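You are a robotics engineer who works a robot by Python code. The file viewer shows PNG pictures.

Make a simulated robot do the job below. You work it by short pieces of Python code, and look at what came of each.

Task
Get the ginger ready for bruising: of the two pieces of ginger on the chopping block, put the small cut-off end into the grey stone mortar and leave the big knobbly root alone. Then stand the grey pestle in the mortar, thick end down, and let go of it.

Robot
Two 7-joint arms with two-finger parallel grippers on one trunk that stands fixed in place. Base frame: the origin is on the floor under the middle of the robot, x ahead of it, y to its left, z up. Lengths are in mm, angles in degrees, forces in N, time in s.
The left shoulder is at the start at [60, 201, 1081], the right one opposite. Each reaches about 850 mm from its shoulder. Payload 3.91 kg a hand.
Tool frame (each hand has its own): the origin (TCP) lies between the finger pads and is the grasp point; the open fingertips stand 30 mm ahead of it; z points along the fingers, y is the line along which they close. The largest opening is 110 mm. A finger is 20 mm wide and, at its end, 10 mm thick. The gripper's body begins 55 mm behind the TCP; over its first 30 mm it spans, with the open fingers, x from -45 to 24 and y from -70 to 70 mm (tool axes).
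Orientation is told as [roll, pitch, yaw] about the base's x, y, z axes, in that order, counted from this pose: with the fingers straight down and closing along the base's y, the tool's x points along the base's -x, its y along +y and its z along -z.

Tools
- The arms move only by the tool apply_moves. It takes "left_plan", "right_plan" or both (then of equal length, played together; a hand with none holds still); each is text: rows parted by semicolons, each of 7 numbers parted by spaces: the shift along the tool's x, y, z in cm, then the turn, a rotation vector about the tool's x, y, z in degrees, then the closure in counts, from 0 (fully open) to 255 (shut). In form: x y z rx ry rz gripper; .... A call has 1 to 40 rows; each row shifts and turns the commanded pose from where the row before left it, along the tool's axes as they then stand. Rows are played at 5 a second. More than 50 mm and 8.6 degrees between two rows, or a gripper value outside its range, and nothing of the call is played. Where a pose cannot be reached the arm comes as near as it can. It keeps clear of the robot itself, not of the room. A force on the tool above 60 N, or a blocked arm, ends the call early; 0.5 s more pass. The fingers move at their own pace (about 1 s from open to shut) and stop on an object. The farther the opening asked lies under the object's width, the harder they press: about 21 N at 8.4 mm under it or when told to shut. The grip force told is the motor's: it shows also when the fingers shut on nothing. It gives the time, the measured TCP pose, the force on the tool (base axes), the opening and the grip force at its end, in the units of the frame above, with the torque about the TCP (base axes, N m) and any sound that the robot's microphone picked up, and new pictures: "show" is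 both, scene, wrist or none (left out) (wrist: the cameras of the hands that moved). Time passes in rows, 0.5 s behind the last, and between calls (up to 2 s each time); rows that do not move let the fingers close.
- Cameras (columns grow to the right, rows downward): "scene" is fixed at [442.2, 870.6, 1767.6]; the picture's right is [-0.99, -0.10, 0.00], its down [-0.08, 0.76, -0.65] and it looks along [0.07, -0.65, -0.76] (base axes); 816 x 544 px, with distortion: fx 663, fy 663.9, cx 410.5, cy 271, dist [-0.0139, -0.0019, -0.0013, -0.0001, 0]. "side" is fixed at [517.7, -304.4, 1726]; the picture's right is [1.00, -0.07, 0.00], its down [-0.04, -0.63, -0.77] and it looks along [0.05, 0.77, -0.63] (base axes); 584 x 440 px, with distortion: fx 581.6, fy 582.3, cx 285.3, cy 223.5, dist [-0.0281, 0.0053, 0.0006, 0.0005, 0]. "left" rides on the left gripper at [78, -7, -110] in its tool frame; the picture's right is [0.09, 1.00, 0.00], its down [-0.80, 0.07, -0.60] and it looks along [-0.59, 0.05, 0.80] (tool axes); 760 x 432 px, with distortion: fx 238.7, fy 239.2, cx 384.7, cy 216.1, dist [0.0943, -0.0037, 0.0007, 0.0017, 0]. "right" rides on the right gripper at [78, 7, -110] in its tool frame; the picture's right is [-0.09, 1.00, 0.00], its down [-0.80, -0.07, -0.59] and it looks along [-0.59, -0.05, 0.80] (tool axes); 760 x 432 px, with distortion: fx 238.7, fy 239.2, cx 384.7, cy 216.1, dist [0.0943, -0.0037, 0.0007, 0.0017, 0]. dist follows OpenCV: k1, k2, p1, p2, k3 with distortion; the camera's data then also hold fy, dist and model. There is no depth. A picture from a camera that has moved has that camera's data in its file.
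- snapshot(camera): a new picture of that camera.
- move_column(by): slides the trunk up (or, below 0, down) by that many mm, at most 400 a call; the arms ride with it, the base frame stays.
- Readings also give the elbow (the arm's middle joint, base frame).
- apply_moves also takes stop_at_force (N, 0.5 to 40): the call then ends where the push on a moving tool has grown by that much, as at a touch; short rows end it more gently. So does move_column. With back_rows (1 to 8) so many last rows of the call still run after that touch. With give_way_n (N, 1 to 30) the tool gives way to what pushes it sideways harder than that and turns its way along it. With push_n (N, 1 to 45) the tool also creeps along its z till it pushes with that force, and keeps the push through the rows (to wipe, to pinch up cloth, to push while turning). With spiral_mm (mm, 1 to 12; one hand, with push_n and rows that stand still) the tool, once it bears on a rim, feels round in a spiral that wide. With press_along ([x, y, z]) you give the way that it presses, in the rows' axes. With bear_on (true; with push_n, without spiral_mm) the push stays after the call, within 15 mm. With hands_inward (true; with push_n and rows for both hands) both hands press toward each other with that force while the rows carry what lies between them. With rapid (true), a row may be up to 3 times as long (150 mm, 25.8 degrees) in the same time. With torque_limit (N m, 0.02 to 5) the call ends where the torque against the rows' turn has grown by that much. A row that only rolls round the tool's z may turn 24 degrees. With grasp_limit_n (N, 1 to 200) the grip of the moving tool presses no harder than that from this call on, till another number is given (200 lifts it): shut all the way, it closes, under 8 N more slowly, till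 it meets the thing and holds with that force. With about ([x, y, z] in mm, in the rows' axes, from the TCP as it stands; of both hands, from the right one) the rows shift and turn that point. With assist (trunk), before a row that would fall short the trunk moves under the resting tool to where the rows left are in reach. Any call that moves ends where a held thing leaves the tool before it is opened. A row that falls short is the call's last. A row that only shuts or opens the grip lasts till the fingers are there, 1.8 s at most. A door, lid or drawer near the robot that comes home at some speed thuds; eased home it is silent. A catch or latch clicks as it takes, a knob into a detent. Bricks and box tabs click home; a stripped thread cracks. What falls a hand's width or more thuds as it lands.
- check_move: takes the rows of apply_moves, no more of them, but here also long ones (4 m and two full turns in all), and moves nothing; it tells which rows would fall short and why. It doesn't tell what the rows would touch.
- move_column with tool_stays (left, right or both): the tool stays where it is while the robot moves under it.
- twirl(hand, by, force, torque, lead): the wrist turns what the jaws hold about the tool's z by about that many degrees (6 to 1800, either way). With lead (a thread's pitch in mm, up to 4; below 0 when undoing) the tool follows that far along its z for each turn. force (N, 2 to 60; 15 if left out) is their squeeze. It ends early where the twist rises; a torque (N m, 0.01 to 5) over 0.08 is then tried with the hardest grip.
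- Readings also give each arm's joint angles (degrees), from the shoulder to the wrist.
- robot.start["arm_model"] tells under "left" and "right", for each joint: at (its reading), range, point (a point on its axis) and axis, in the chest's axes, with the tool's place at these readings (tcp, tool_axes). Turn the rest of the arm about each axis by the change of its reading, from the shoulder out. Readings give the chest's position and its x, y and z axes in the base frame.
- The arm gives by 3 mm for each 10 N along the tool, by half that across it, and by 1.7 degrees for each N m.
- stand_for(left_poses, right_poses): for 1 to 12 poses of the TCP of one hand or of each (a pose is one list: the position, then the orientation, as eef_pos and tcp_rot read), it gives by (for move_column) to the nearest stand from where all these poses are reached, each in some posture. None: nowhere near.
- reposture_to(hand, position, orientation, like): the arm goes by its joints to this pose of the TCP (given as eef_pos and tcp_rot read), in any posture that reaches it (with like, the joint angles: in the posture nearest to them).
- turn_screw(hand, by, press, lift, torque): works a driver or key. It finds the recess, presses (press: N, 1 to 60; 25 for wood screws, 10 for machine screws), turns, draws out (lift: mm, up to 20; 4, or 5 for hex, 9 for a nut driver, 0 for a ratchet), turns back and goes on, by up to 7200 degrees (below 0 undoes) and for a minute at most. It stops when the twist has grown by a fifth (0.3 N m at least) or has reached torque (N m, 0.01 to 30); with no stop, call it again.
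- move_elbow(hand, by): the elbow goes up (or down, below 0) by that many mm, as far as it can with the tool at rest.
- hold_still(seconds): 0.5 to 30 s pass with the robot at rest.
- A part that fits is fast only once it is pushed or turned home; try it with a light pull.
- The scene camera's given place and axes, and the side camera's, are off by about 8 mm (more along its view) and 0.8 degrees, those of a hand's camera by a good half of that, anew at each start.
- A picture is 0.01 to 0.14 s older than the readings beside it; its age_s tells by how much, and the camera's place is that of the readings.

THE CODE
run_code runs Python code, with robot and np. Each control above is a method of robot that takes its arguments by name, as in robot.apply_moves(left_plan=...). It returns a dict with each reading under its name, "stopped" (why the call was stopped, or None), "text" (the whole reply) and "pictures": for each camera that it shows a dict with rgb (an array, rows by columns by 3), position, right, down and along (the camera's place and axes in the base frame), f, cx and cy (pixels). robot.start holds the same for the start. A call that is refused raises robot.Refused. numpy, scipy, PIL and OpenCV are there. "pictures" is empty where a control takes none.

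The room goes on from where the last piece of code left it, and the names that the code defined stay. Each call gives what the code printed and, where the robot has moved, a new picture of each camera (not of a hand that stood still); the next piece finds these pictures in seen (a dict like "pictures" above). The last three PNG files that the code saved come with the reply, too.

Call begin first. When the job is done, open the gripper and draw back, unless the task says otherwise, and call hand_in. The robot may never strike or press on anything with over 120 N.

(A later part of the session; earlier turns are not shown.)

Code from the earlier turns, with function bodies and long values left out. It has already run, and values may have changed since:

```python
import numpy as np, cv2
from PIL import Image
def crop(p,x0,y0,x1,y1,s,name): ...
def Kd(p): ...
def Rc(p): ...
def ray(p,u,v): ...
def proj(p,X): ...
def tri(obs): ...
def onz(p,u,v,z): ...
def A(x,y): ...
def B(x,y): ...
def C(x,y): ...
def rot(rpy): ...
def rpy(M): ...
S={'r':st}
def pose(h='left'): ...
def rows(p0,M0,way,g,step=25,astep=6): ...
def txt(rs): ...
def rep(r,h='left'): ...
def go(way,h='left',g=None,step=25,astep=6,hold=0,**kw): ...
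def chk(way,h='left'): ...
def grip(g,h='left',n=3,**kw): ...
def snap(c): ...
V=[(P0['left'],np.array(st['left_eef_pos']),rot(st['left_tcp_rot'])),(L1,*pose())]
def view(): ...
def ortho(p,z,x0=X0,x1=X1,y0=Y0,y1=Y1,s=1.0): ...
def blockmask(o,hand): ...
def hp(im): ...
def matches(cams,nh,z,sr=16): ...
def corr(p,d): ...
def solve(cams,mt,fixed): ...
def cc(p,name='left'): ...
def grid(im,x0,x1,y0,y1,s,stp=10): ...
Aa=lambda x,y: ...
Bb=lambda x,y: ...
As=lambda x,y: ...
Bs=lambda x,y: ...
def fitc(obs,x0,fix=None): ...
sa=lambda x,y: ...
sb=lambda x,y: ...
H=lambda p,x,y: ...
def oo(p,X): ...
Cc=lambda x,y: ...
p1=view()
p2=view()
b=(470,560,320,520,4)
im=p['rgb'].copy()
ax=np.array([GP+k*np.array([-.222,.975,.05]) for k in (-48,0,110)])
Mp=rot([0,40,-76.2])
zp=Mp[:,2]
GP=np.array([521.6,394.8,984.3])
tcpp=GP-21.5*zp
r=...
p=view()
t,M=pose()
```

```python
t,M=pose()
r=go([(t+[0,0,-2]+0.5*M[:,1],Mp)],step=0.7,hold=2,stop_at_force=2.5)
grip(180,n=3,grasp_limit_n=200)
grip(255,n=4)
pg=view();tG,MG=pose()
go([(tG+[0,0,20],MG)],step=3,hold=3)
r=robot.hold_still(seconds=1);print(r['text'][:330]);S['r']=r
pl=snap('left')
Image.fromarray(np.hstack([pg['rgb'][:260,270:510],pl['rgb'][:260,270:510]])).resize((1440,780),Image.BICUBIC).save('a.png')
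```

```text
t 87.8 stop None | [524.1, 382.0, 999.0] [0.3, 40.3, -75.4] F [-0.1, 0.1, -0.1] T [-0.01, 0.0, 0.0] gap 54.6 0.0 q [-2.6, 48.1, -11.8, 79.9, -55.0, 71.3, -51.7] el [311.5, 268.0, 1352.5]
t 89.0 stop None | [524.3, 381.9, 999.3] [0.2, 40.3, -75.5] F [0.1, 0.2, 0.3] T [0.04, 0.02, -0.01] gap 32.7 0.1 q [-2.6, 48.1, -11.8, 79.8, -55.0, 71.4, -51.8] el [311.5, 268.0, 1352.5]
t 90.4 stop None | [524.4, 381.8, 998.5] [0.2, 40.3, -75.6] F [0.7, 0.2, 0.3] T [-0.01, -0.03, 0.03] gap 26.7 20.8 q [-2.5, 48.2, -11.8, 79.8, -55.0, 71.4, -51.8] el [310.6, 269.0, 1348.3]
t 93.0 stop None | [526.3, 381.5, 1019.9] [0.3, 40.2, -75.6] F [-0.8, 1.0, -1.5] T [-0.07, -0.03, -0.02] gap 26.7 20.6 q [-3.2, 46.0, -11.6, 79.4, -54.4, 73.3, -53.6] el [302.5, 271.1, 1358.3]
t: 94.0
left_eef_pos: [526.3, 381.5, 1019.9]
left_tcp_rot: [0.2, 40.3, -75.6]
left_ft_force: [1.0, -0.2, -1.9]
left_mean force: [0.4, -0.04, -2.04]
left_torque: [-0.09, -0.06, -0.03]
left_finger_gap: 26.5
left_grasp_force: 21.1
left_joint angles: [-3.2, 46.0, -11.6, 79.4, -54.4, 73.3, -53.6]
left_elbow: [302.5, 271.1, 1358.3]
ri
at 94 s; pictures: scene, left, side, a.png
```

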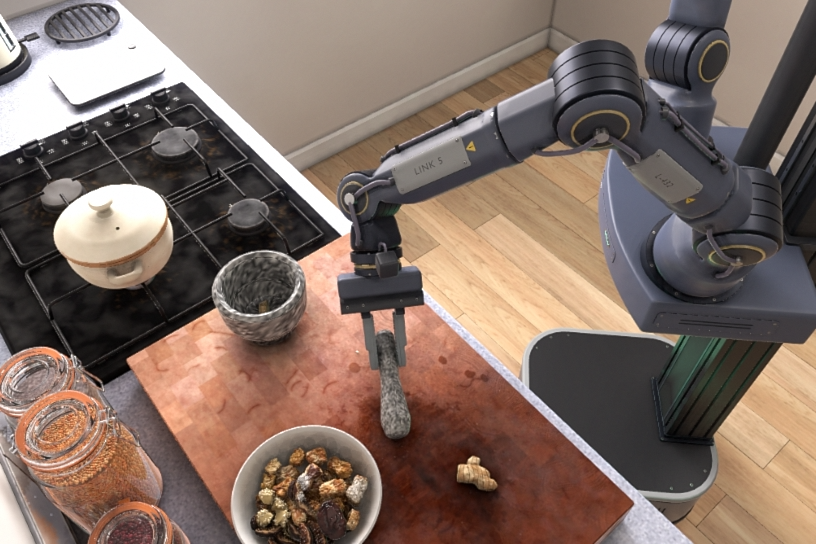

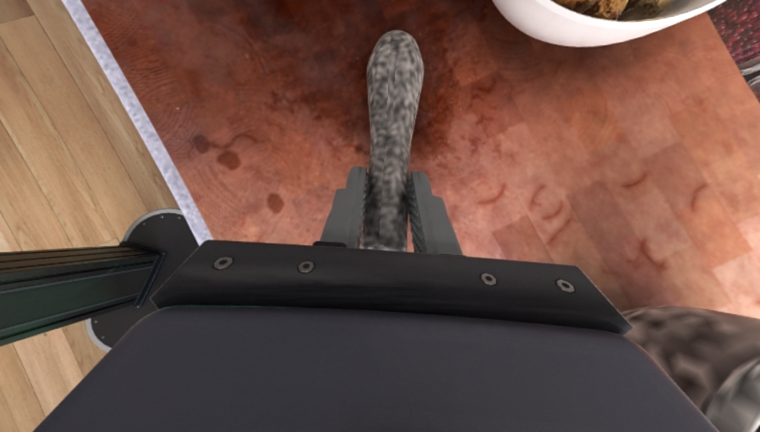

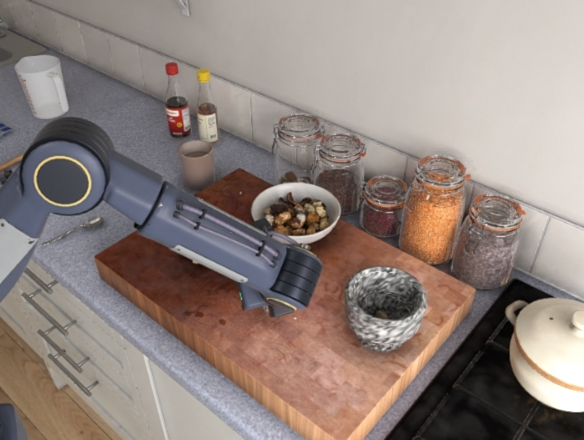

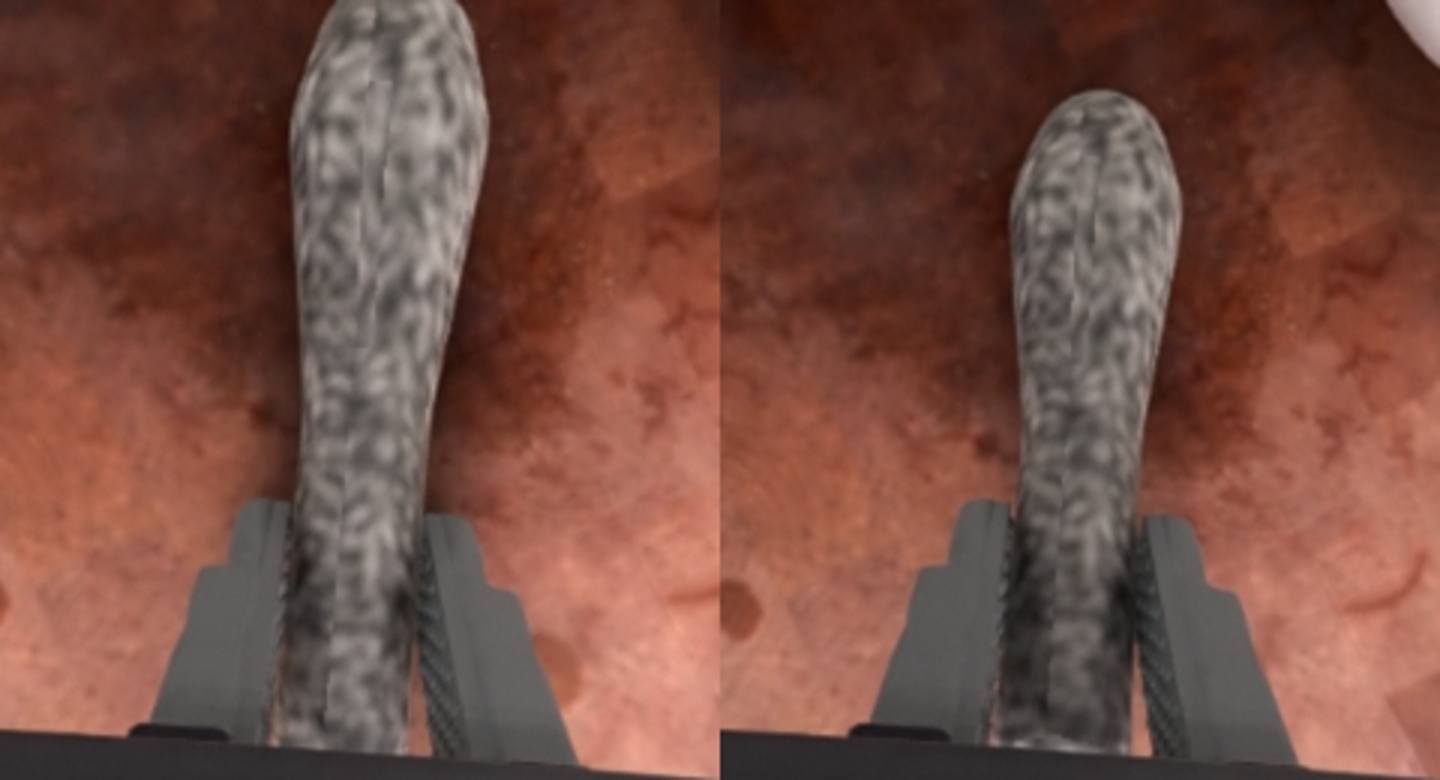

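```python
t,M=pose()
gp=np.array([0,0,19.]);Gn=t+M@gp
dd=np.array([np.cos(np.radians(104.3)),np.sin(np.radians(104.3)),0]);L=90
ph0=np.arcsin((Gn[2]-989)/L);H0=Gn+L*np.cos(ph0)*dd;H0[2]=989;print(np.degrees(ph0),H0)
def arc(phd):
    ph=np.radians(phd);Hc=H0+dd*17*(ph-ph0)
    Gq=Hc+L*(-dd*np.cos(ph)+np.array([0,0,1.])*np.sin(ph))+[0,0,2.5*min(1,(ph-ph0)/0.5)]
    Mq=rot([0,40.2-(phd-np.degrees(ph0)),-75.7]);return Gq-Mq@gp,Mq
w=[arc(a) for a in np.arange(14,51,3)]
chk([arc(a) for a in (30,50,70,85)])
r=go(w,step=8,astep=4,hold=2,stop_at_force=6)
r=robot.hold_still(seconds=0.6);print(r['text'][:230]);S['r']=r
pl2=snap('left')
Image.fromarray(np.hstack([pl['rgb'][:260,270:510],pl2['rgb'][:260,270:510]])).resize((1440,780),Image.BICUBIC).save('a.png')
```

```text
10.505304519371231 [501.45081181 479.16892613 989.        ]
every row is in reach
t 97.8 stop None | [512.6, 435.3, 1079.1] [0.0, 0.5, -76.1] F [-0.3, -0.2, -2.5] T [-0.04, 0.01, -0.03] gap 26.5 21.2 q [22.0, 31.2, 3.0, 71.4, -22.1, 71.6, -89.6] el [221.3, 361.2, 1383.0]
t: 98.4
left_eef_pos: [512.6, 435.3, 1079.0]
left_tcp_rot: [0.0, 0.6, -76.1]
left_ft_force: [-0.3, 0.5, -1.9]
left_mean force: [0.13, 0.27, -2.54]
left_torque: [-0.07, -0.01, 0.01]
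left_finger_gap: 26.5
left_grasp_force: 20.7
left
at 98 s; pictures: scene, left, side, a.png
```

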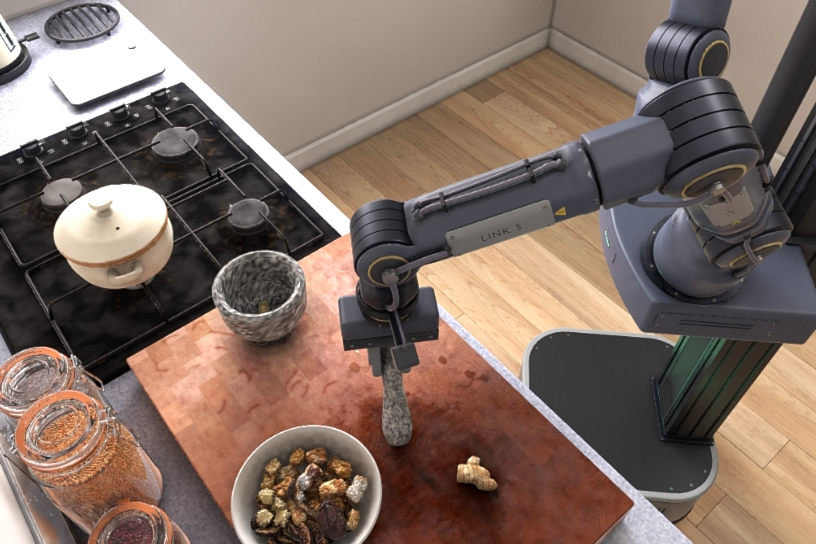

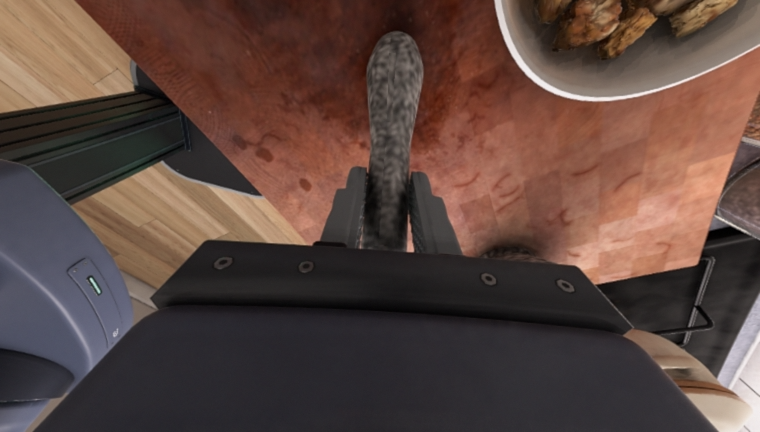

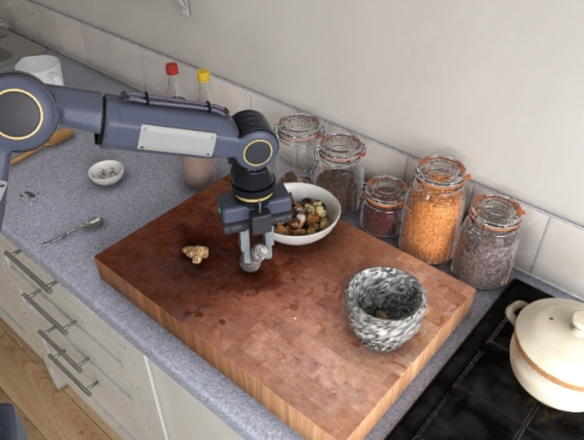

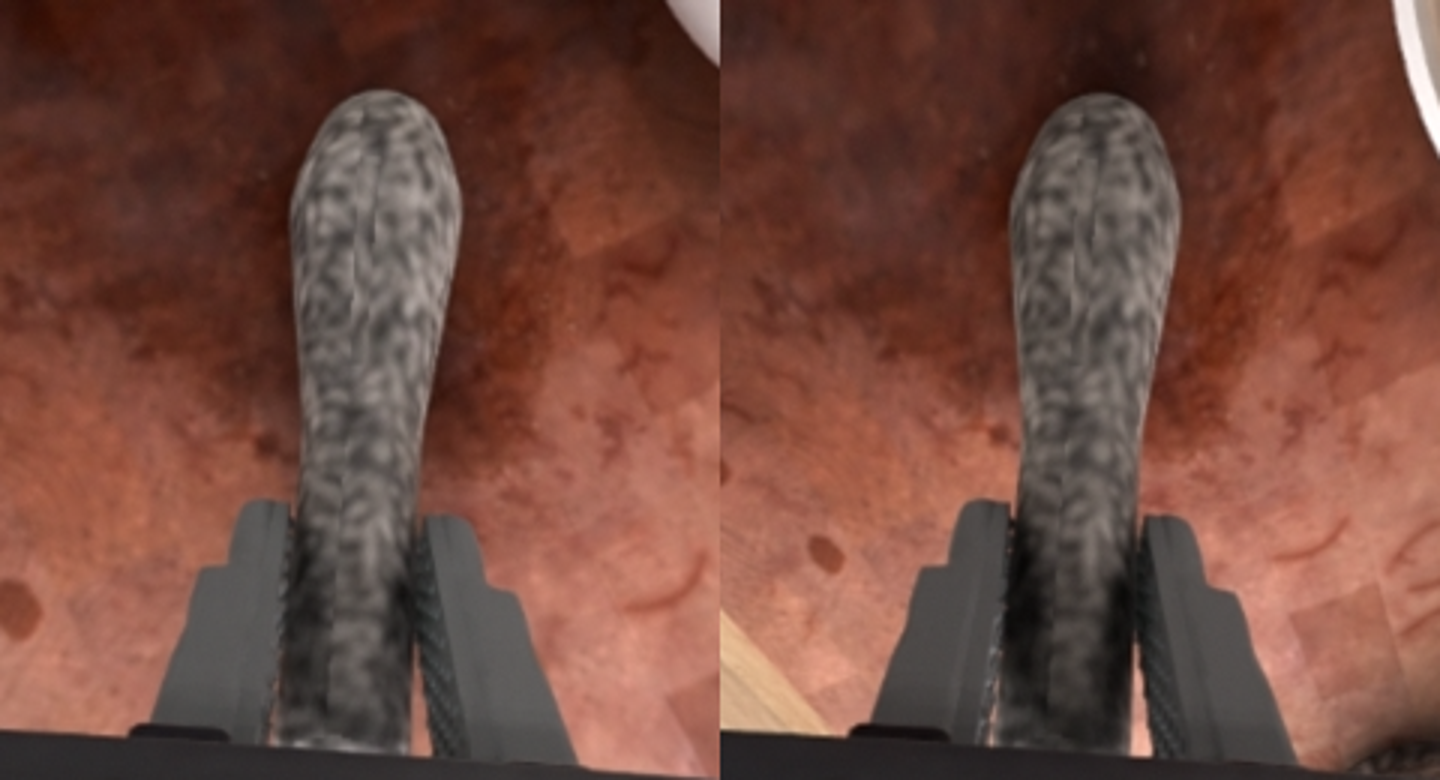

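```python
t,M=pose();Gn=t+M@gp
def at(Gq,o): Mq=rot(o);return np.array(Gq,float)-Mq@gp,Mq
w=[at(Gn+[-2,10,18],[0,-14,-74]),at(Gn+[0,12,36],[0,-28,-68]),at(Gn+[6,6,55],[0,-40,-58])]
chk(w+[at([570,400,1150],[0,-41,-20])])
r=go(w,step=8,astep=3,hold=2)
r=go([at([570,400,1150],[0,-41,-20])],step=10,astep=3,hold=2)
r=robot.hold_still(seconds=1);print(r['text'][:230]);S['r']=r
pl3=snap('left');s2=snap('scene');d2=snap('side')
Image.fromarray(np.hstack([pl2['rgb'][:260,270:510],pl3['rgb'][:260,270:510]])).resize((1440,780),Image.BICUBIC).save('a.png')
crop(s2,200,230,460,420,5,'b.png');crop(d2,220,150,450,360,5,'c.png')
```

```text
every row is in reach
t 103.0 stop None | [512.6, 452.0, 1128.6] [-0.3, -39.7, -57.7] F [-0.2, -0.5, -3.2] T [0.08, 0.03, 0.02] gap 26.5 21.4 q [45.0, 29.9, 13.7, 65.7, 16.7, 76.7, -97.7] el [179.6, 414.2, 1371.1]
t 106.0 stop None | [557.2, 404.6, 1163.4] [-0.4, -41.6, -19.8] F [0.5, -0.3, -3.0] T [0.02, 0.06, 0.0] gap 26.5 21.4 q [30.8, 17.4, 7.8, 84.4, 15.1, 42.7, -58.9] el [148.5, 362.2, 1421.4]
t: 107.0
left_eef_pos: [557.3, 404.5, 1163.4]
left_tcp_rot: [-0.4, -41.6, -19.8]
left_ft_force: [0.2, -0.6, -3.1]
left_mean force: [0.01, 0.2, -3.21]
left_torque: [-0.03, 0.05, 0.03]
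left_finger_gap: 26.5
left_grasp_force: 20.8
le
at 107 s; pictures: scene, left, side, a.png, b.png, c.png
```

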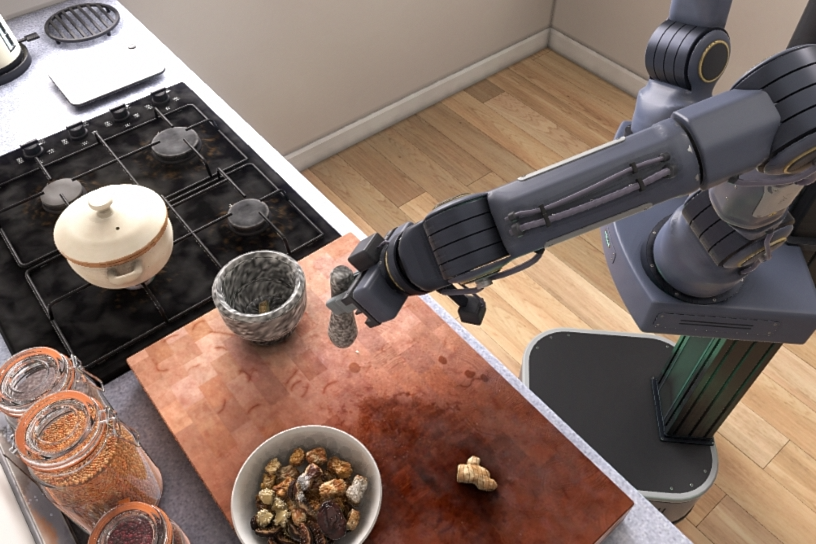

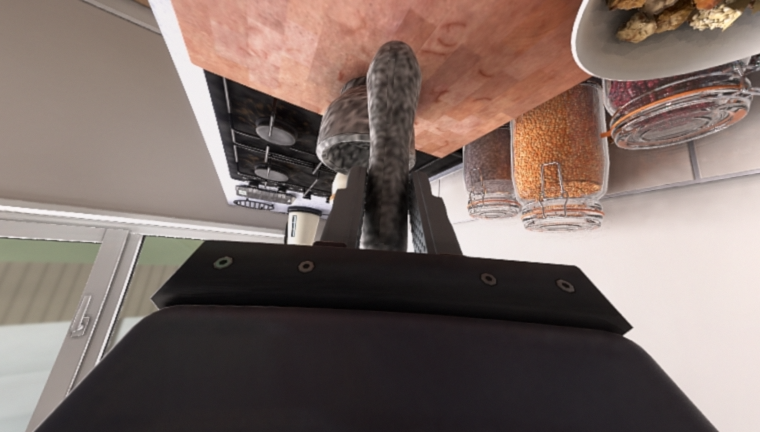

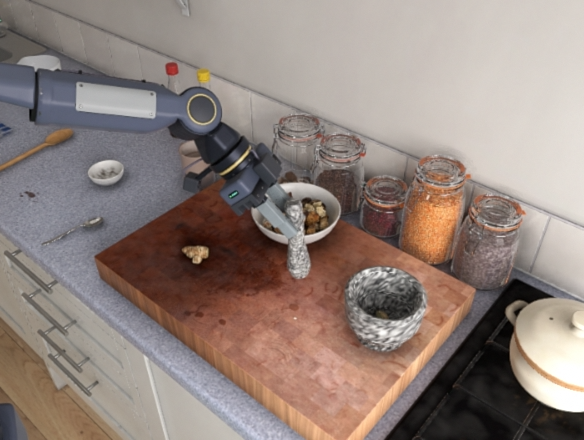

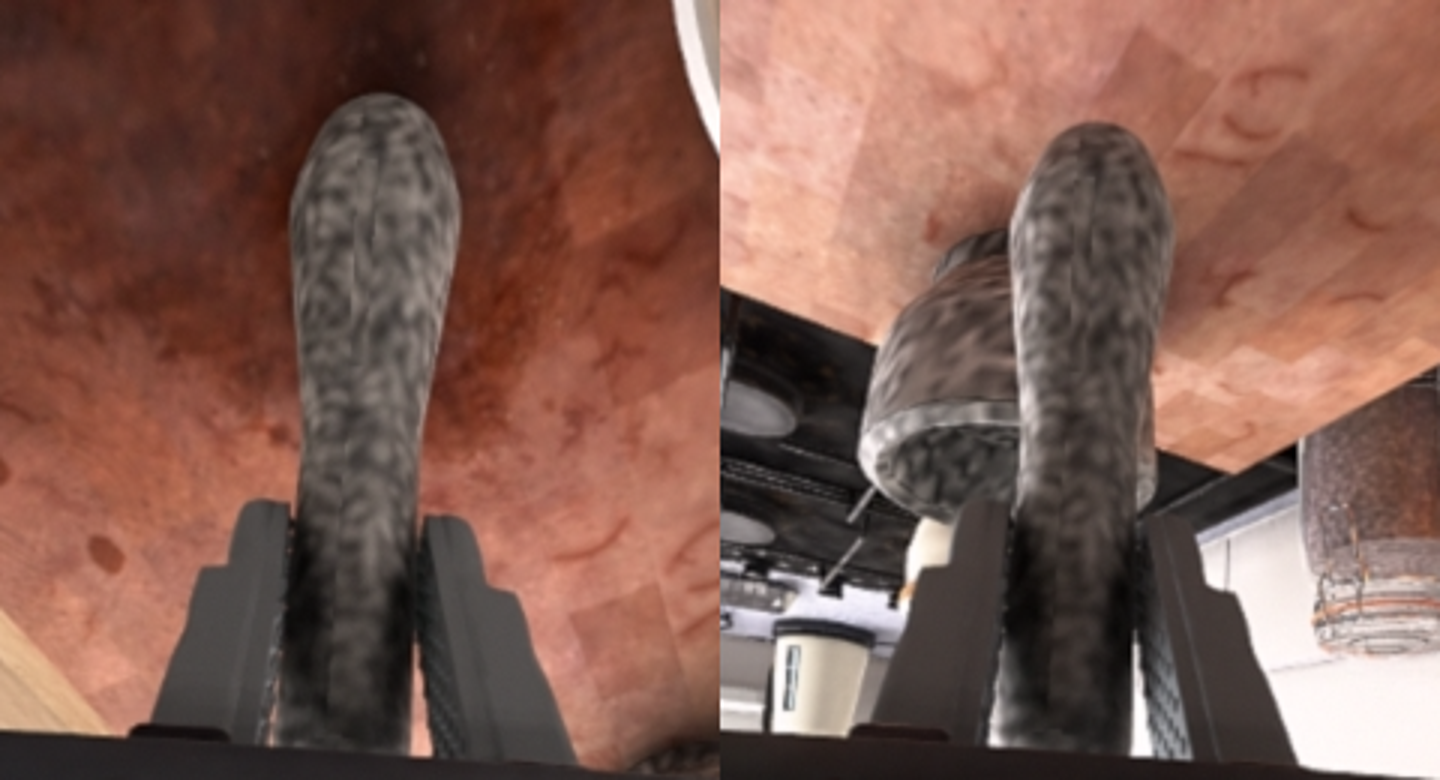

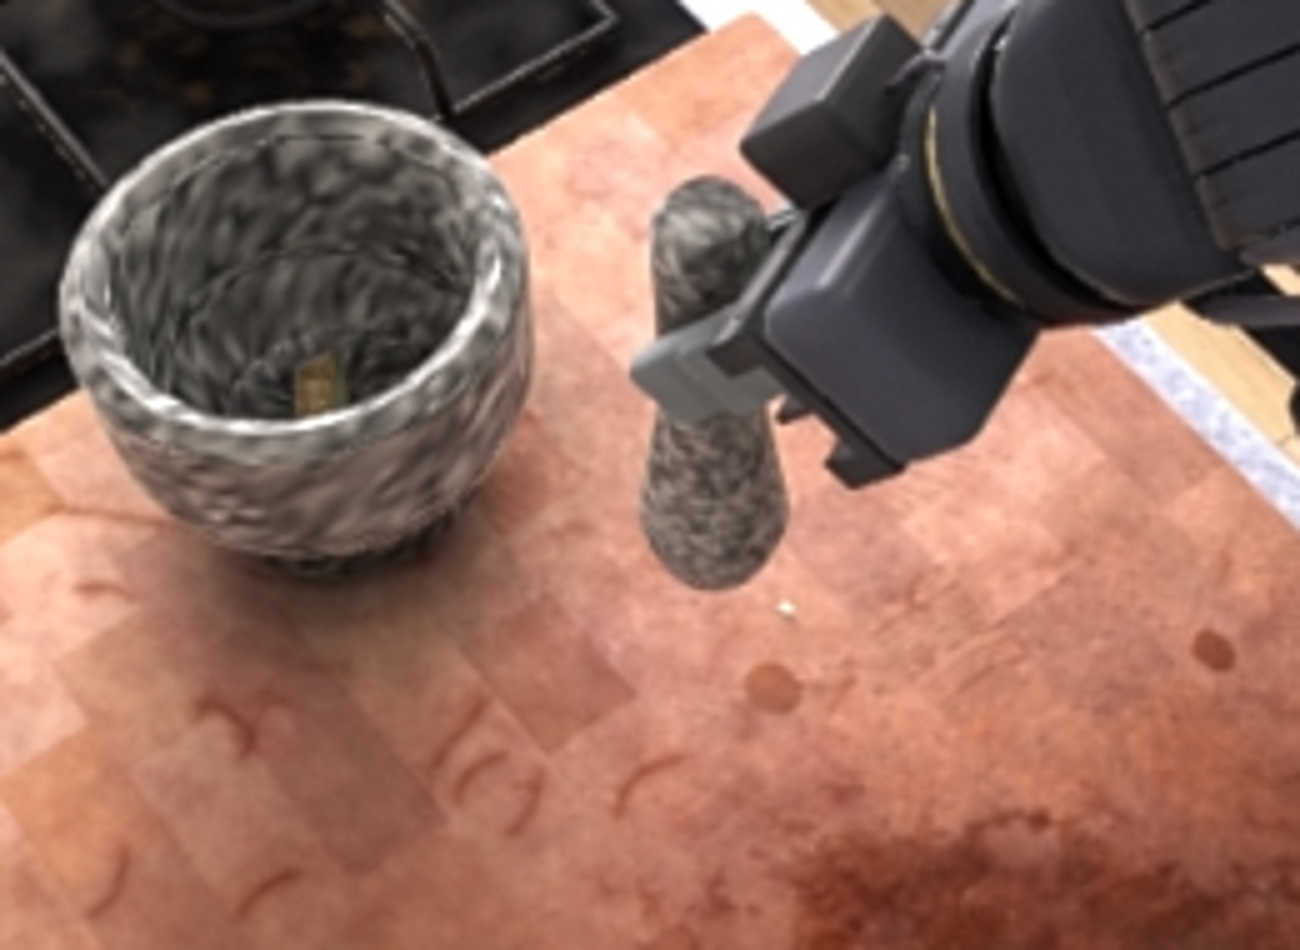

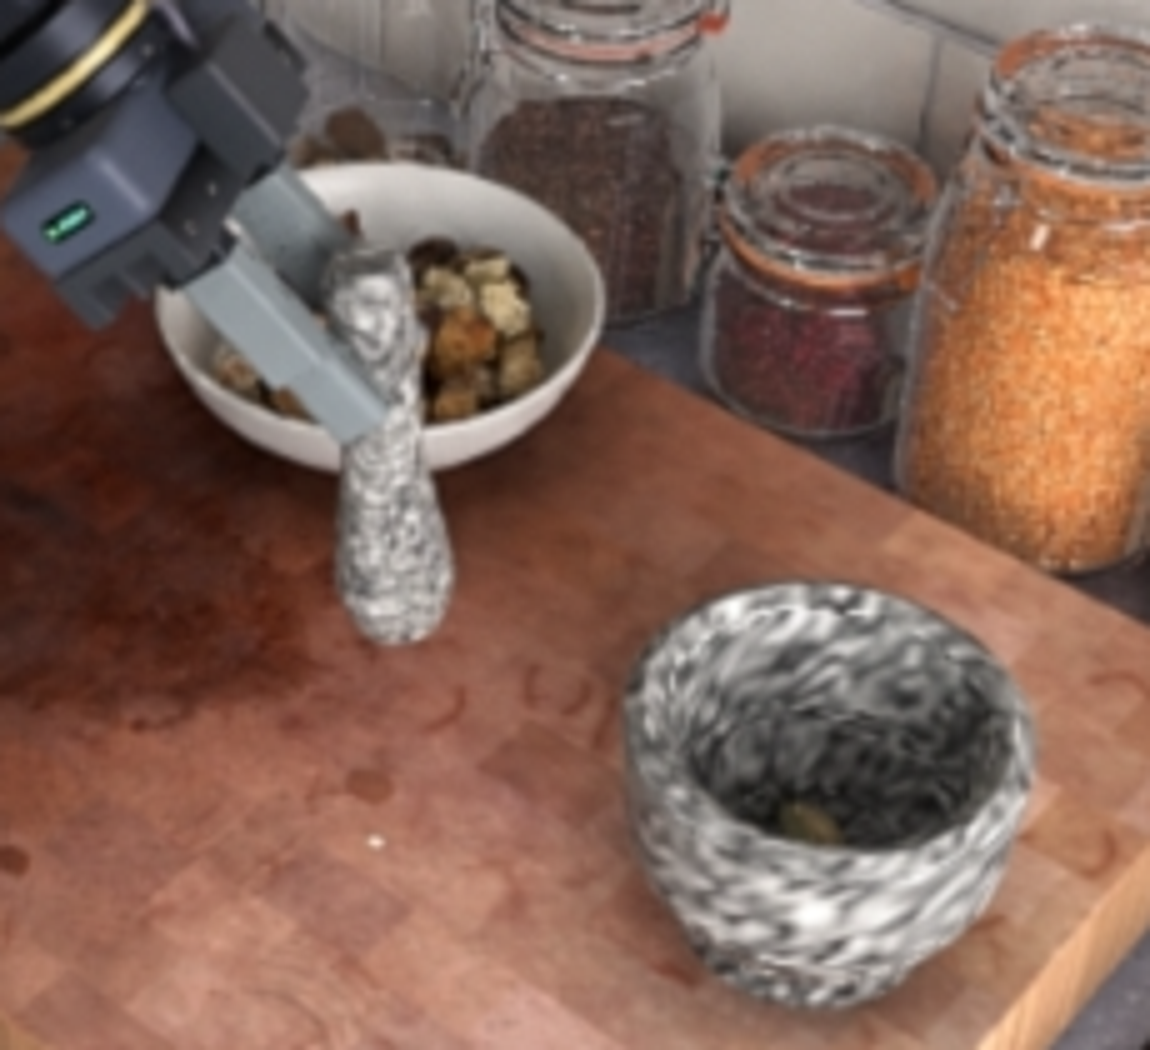

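```python
t,M=pose()
s_=lambda x,y:(cc(s2,'scene'),200+(x+.5)/5-.5,230+(y+.5)/5-.5)
d_=lambda x,y:(cc(d2,'side'),220+(x+.5)/5-.5,150+(y+.5)/5-.5)
h_=lambda x,y:(cc(pl3),270+(x-720+.5)/3-.5,(y+.5)/3-.5)
hd=tri([s_(715,513),d_(394,567),h_(1091,222)]);hd2=tri([s_(715,513),d_(394,567)]);tp=tri([s_(709,228),d_(368,295)])
print(hd,hd2,tp);a=hd2[0]-tp[0];print(a,np.linalg.norm(a));
print('tool',(hd[0]-t)@M,(hd2[0]-t)@M,(tp[0]-t)@M, (a/np.linalg.norm(a))@M)
print('slice',tri([s_(320,375),d_(808,822)]))
print('mortar rim centre',tri([s_(296,262),d_(832,718)]))
```

```text
(array([ 579.2,  394.9, 1066.2]), [1.2, 2.5, 3.3]) (array([ 580.2,  395.8, 1068.4]), [0.2, 0.2]) (array([ 572.1,  394.6, 1183.4]), [0.8, 0.8])
[   8.1    1.2 -115. ] 115.29115317317283
tool [46.69327955 -0.9960369  88.53448794] [44.75702985  0.18092753 87.30335357] [-26.19938406  -4.32561828  -3.45417157] [0.61545411 0.03908839 0.78720286]
slice (array([ 710.5,  323.2, 1014.8]), [1.3, 1.3])
mortar rim centre (array([ 711.1,  321.2, 1064.5]), [0.4, 0.4])
at 107 s; pictures: none, as the robot has not moved
```

```python
hp_=np.array([46,-0.5,88.]);axT=np.array([.605,0,.796])
def ath(Hq,o): Mq=rot(o);return np.array(Hq,float)-Mq@hp_,Mq
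o=[0,-37.5,-20]
w=[ath([595,385,1120],o),ath([690,318,1120],o)]
chk(w+[ath([690,318,1030],o),ath([700,322,1022],[0,-62,-20])])
go(w,step=9,astep=3,hold=2)
r=go([ath([690,318,1075],o)],step=5,hold=2,stop_at_force=3)
def look():
    global s2,d2,pl3
    pl3=snap('left');s2=snap('scene');d2=snap('side')
    t,M=pose();Hh=t+M@hp_;print('head',Hh.round(1),'axis',(M@axT).round(2))
    crop(pl3,240,0,540,260,4,'a.png');crop(s2,190,190,390,360,6,'b.png');crop(d2,290,180,450,360,6,'c.png')
    print('pred px in crops',((proj(cc(s2,'scene'),Hh)[0]-[190,190]+.5)*6).round(),((proj(cc(d2,'side'),Hh)[0]-[290,180]+.5)*6).round())
look()
```

```text
every row is in reach
t 111.8 stop None | [673.7, 323.9, 1217.1] [0.2, -37.0, -19.9] F [-0.4, -0.6, -3.3] T [0.0, 0.04, -0.01] gap 26.5 21.5 q [9.5, 33.9, 3.3, 54.5, -2.9, 56.5, -32.6] el [245.4, 327.5, 1387.2]
t 114.5 stop None | [676.3, 324.8, 1173.5] [-0.2, -37.4, -19.7] F [0.3, 0.1, -3.3] T [0.05, 0.06, -0.02] gap 26.5 20.3 q [12.0, 34.8, 4.0, 60.8, -1.6, 49.0, -34.9] el [249.0, 331.9, 1380.0]
head [ 691.9  318.3 1075.7] axis [ 0. -0. -1.]
pred px in crops [490. 521.] [511. 664.]
at 115 s; pictures: scene, left, side, a.png, b.png, c.png
```

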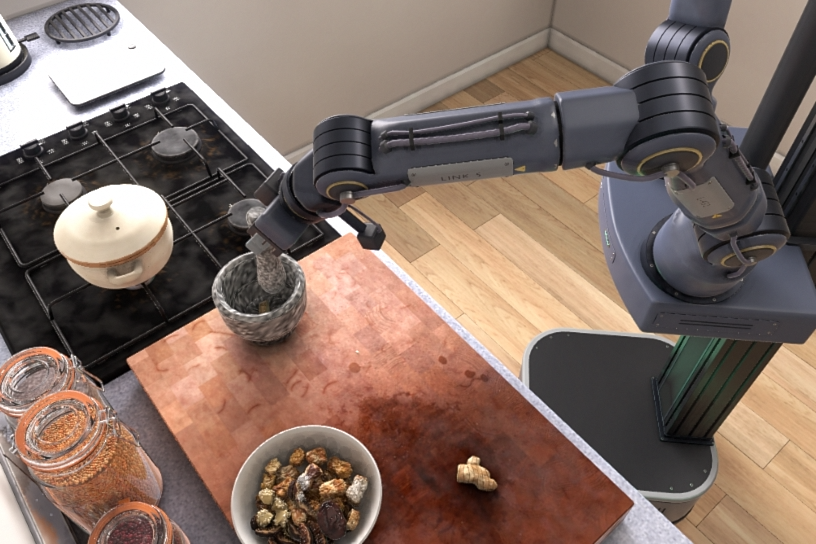

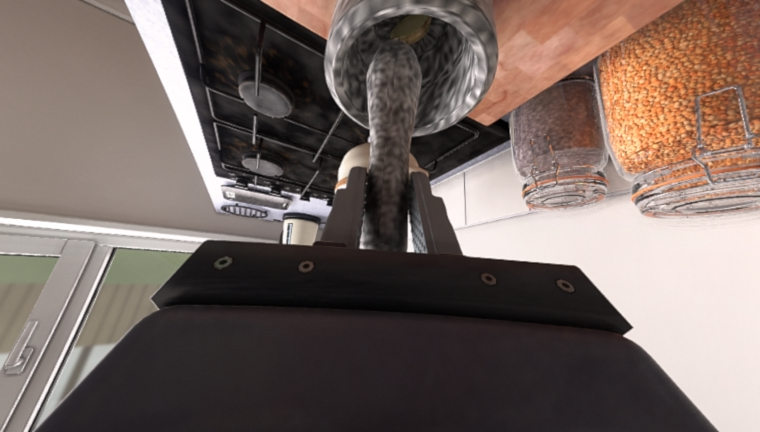

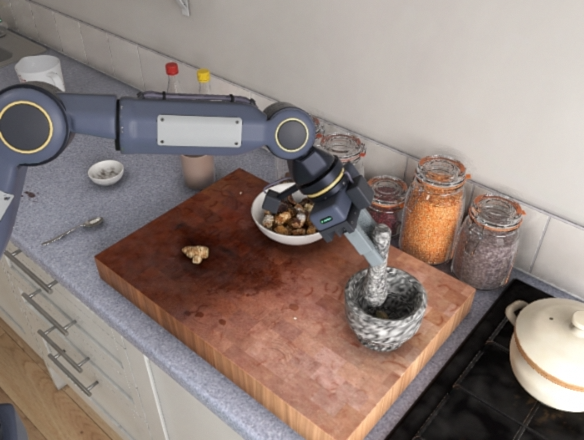

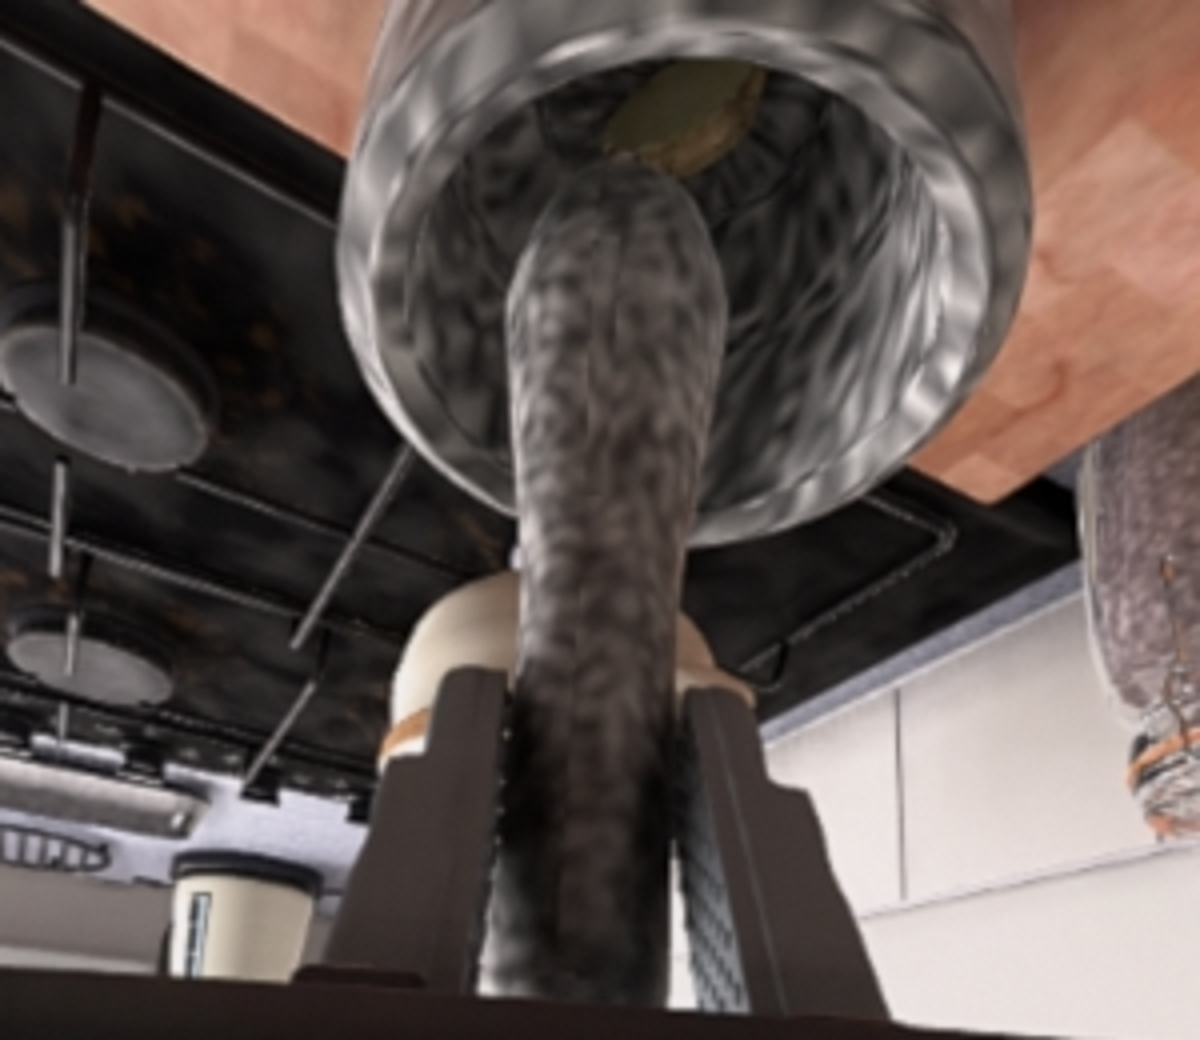

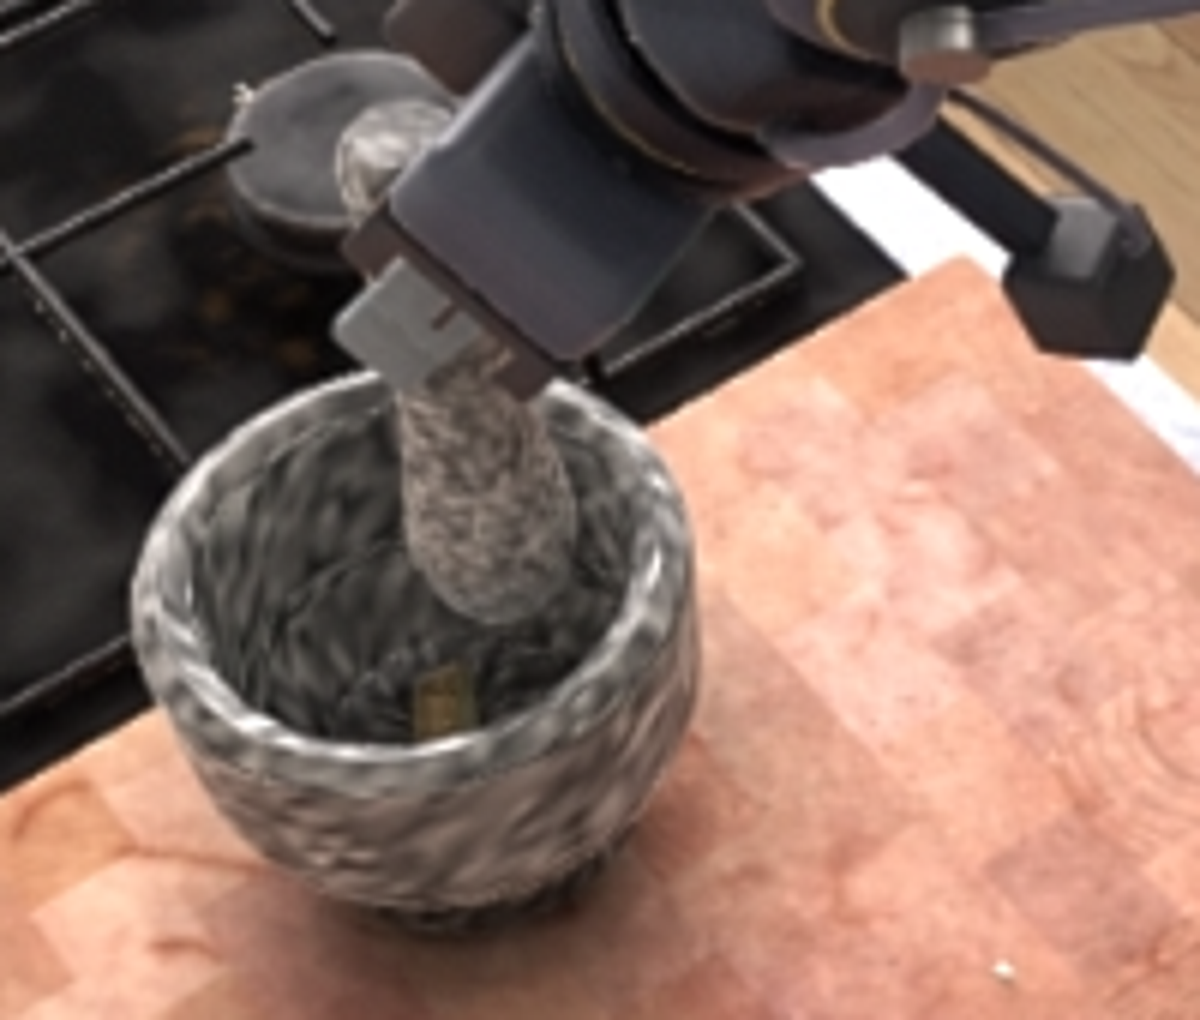

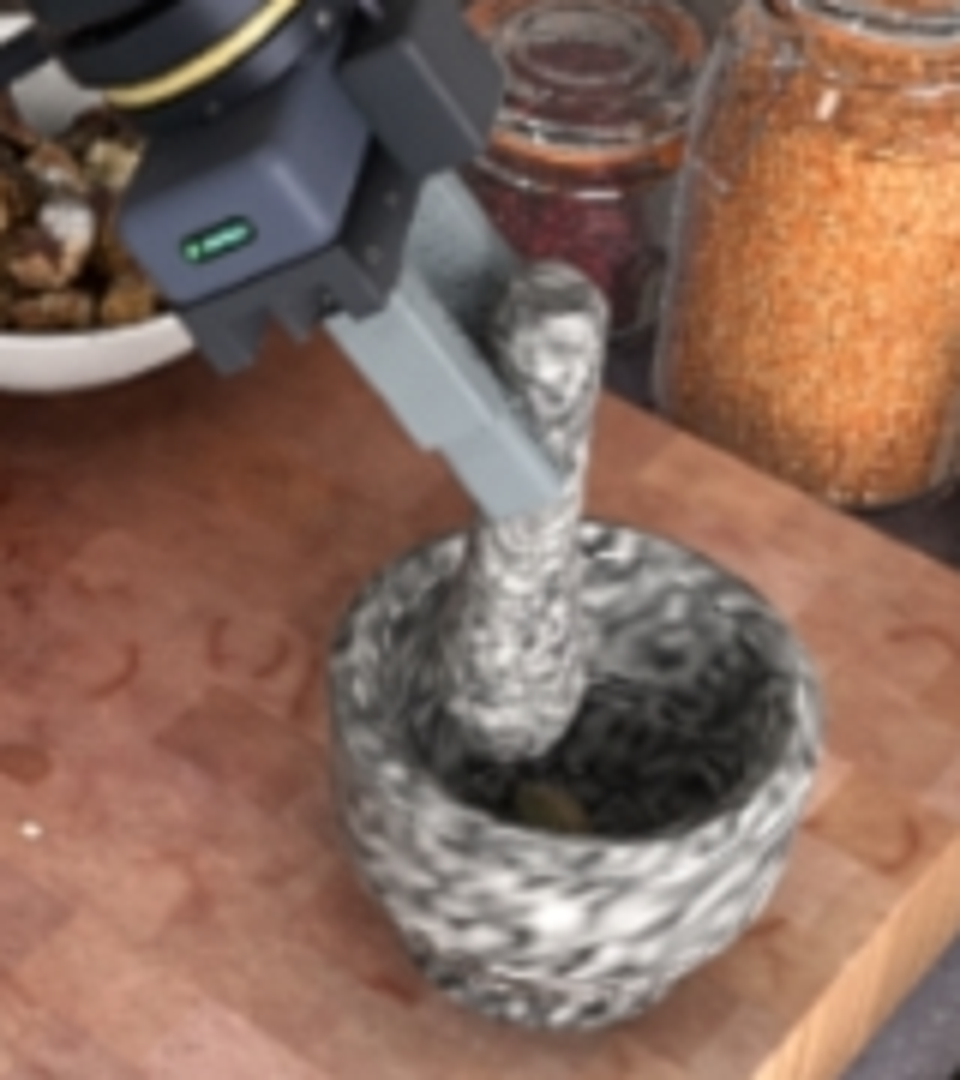

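```python
r=go([ath([689.5,318,1048],o)],step=4,hold=1,stop_at_force=2.5)
if not r['stopped']: r=go([ath([690,318,1030],o)],step=1.5,hold=3,stop_at_force=2)
def mf():
    r=robot.hold_still(seconds=1);S['r']=r;print('meanF',r['left_mean force'],'T',r['left_torque'],'gap',r['left_finger_gap']);return np.array(r['left_mean force'])
mf();look()
```

```text
t 116.5 stop None | [672.2, 324.2, 1146.7] [0.0, -37.9, -20.3] F [-0.2, 0.0, -3.5] T [-0.01, 0.07, 0.03] gap 26.5 21.5 q [13.6, 35.0, 4.8, 65.4, -0.9, 44.2, -36.9] el [250.9, 335.9, 1377.8]
t 119.9 stop None | [674.6, 324.8, 1127.1] [0.2, -37.3, -20.1] F [0.6, 0.1, -2.3] T [0.03, 0.08, 0.01] gap 26.5 21.1 q [14.2, 36.4, 4.6, 66.3, -1.0, 42.2, -37.2] el [252.9, 338.7, 1372.7]
meanF [0.2, 0.12, -2.96] T [0.01, 0.09, -0.01] gap 26.5
head [ 690.3  319.  1029.2] axis [ 0.  0. -1.]
pred px in crops [527. 648.] [488. 785.]
at 121 s; pictures: scene, left, side, a.png, b.png, c.png
```

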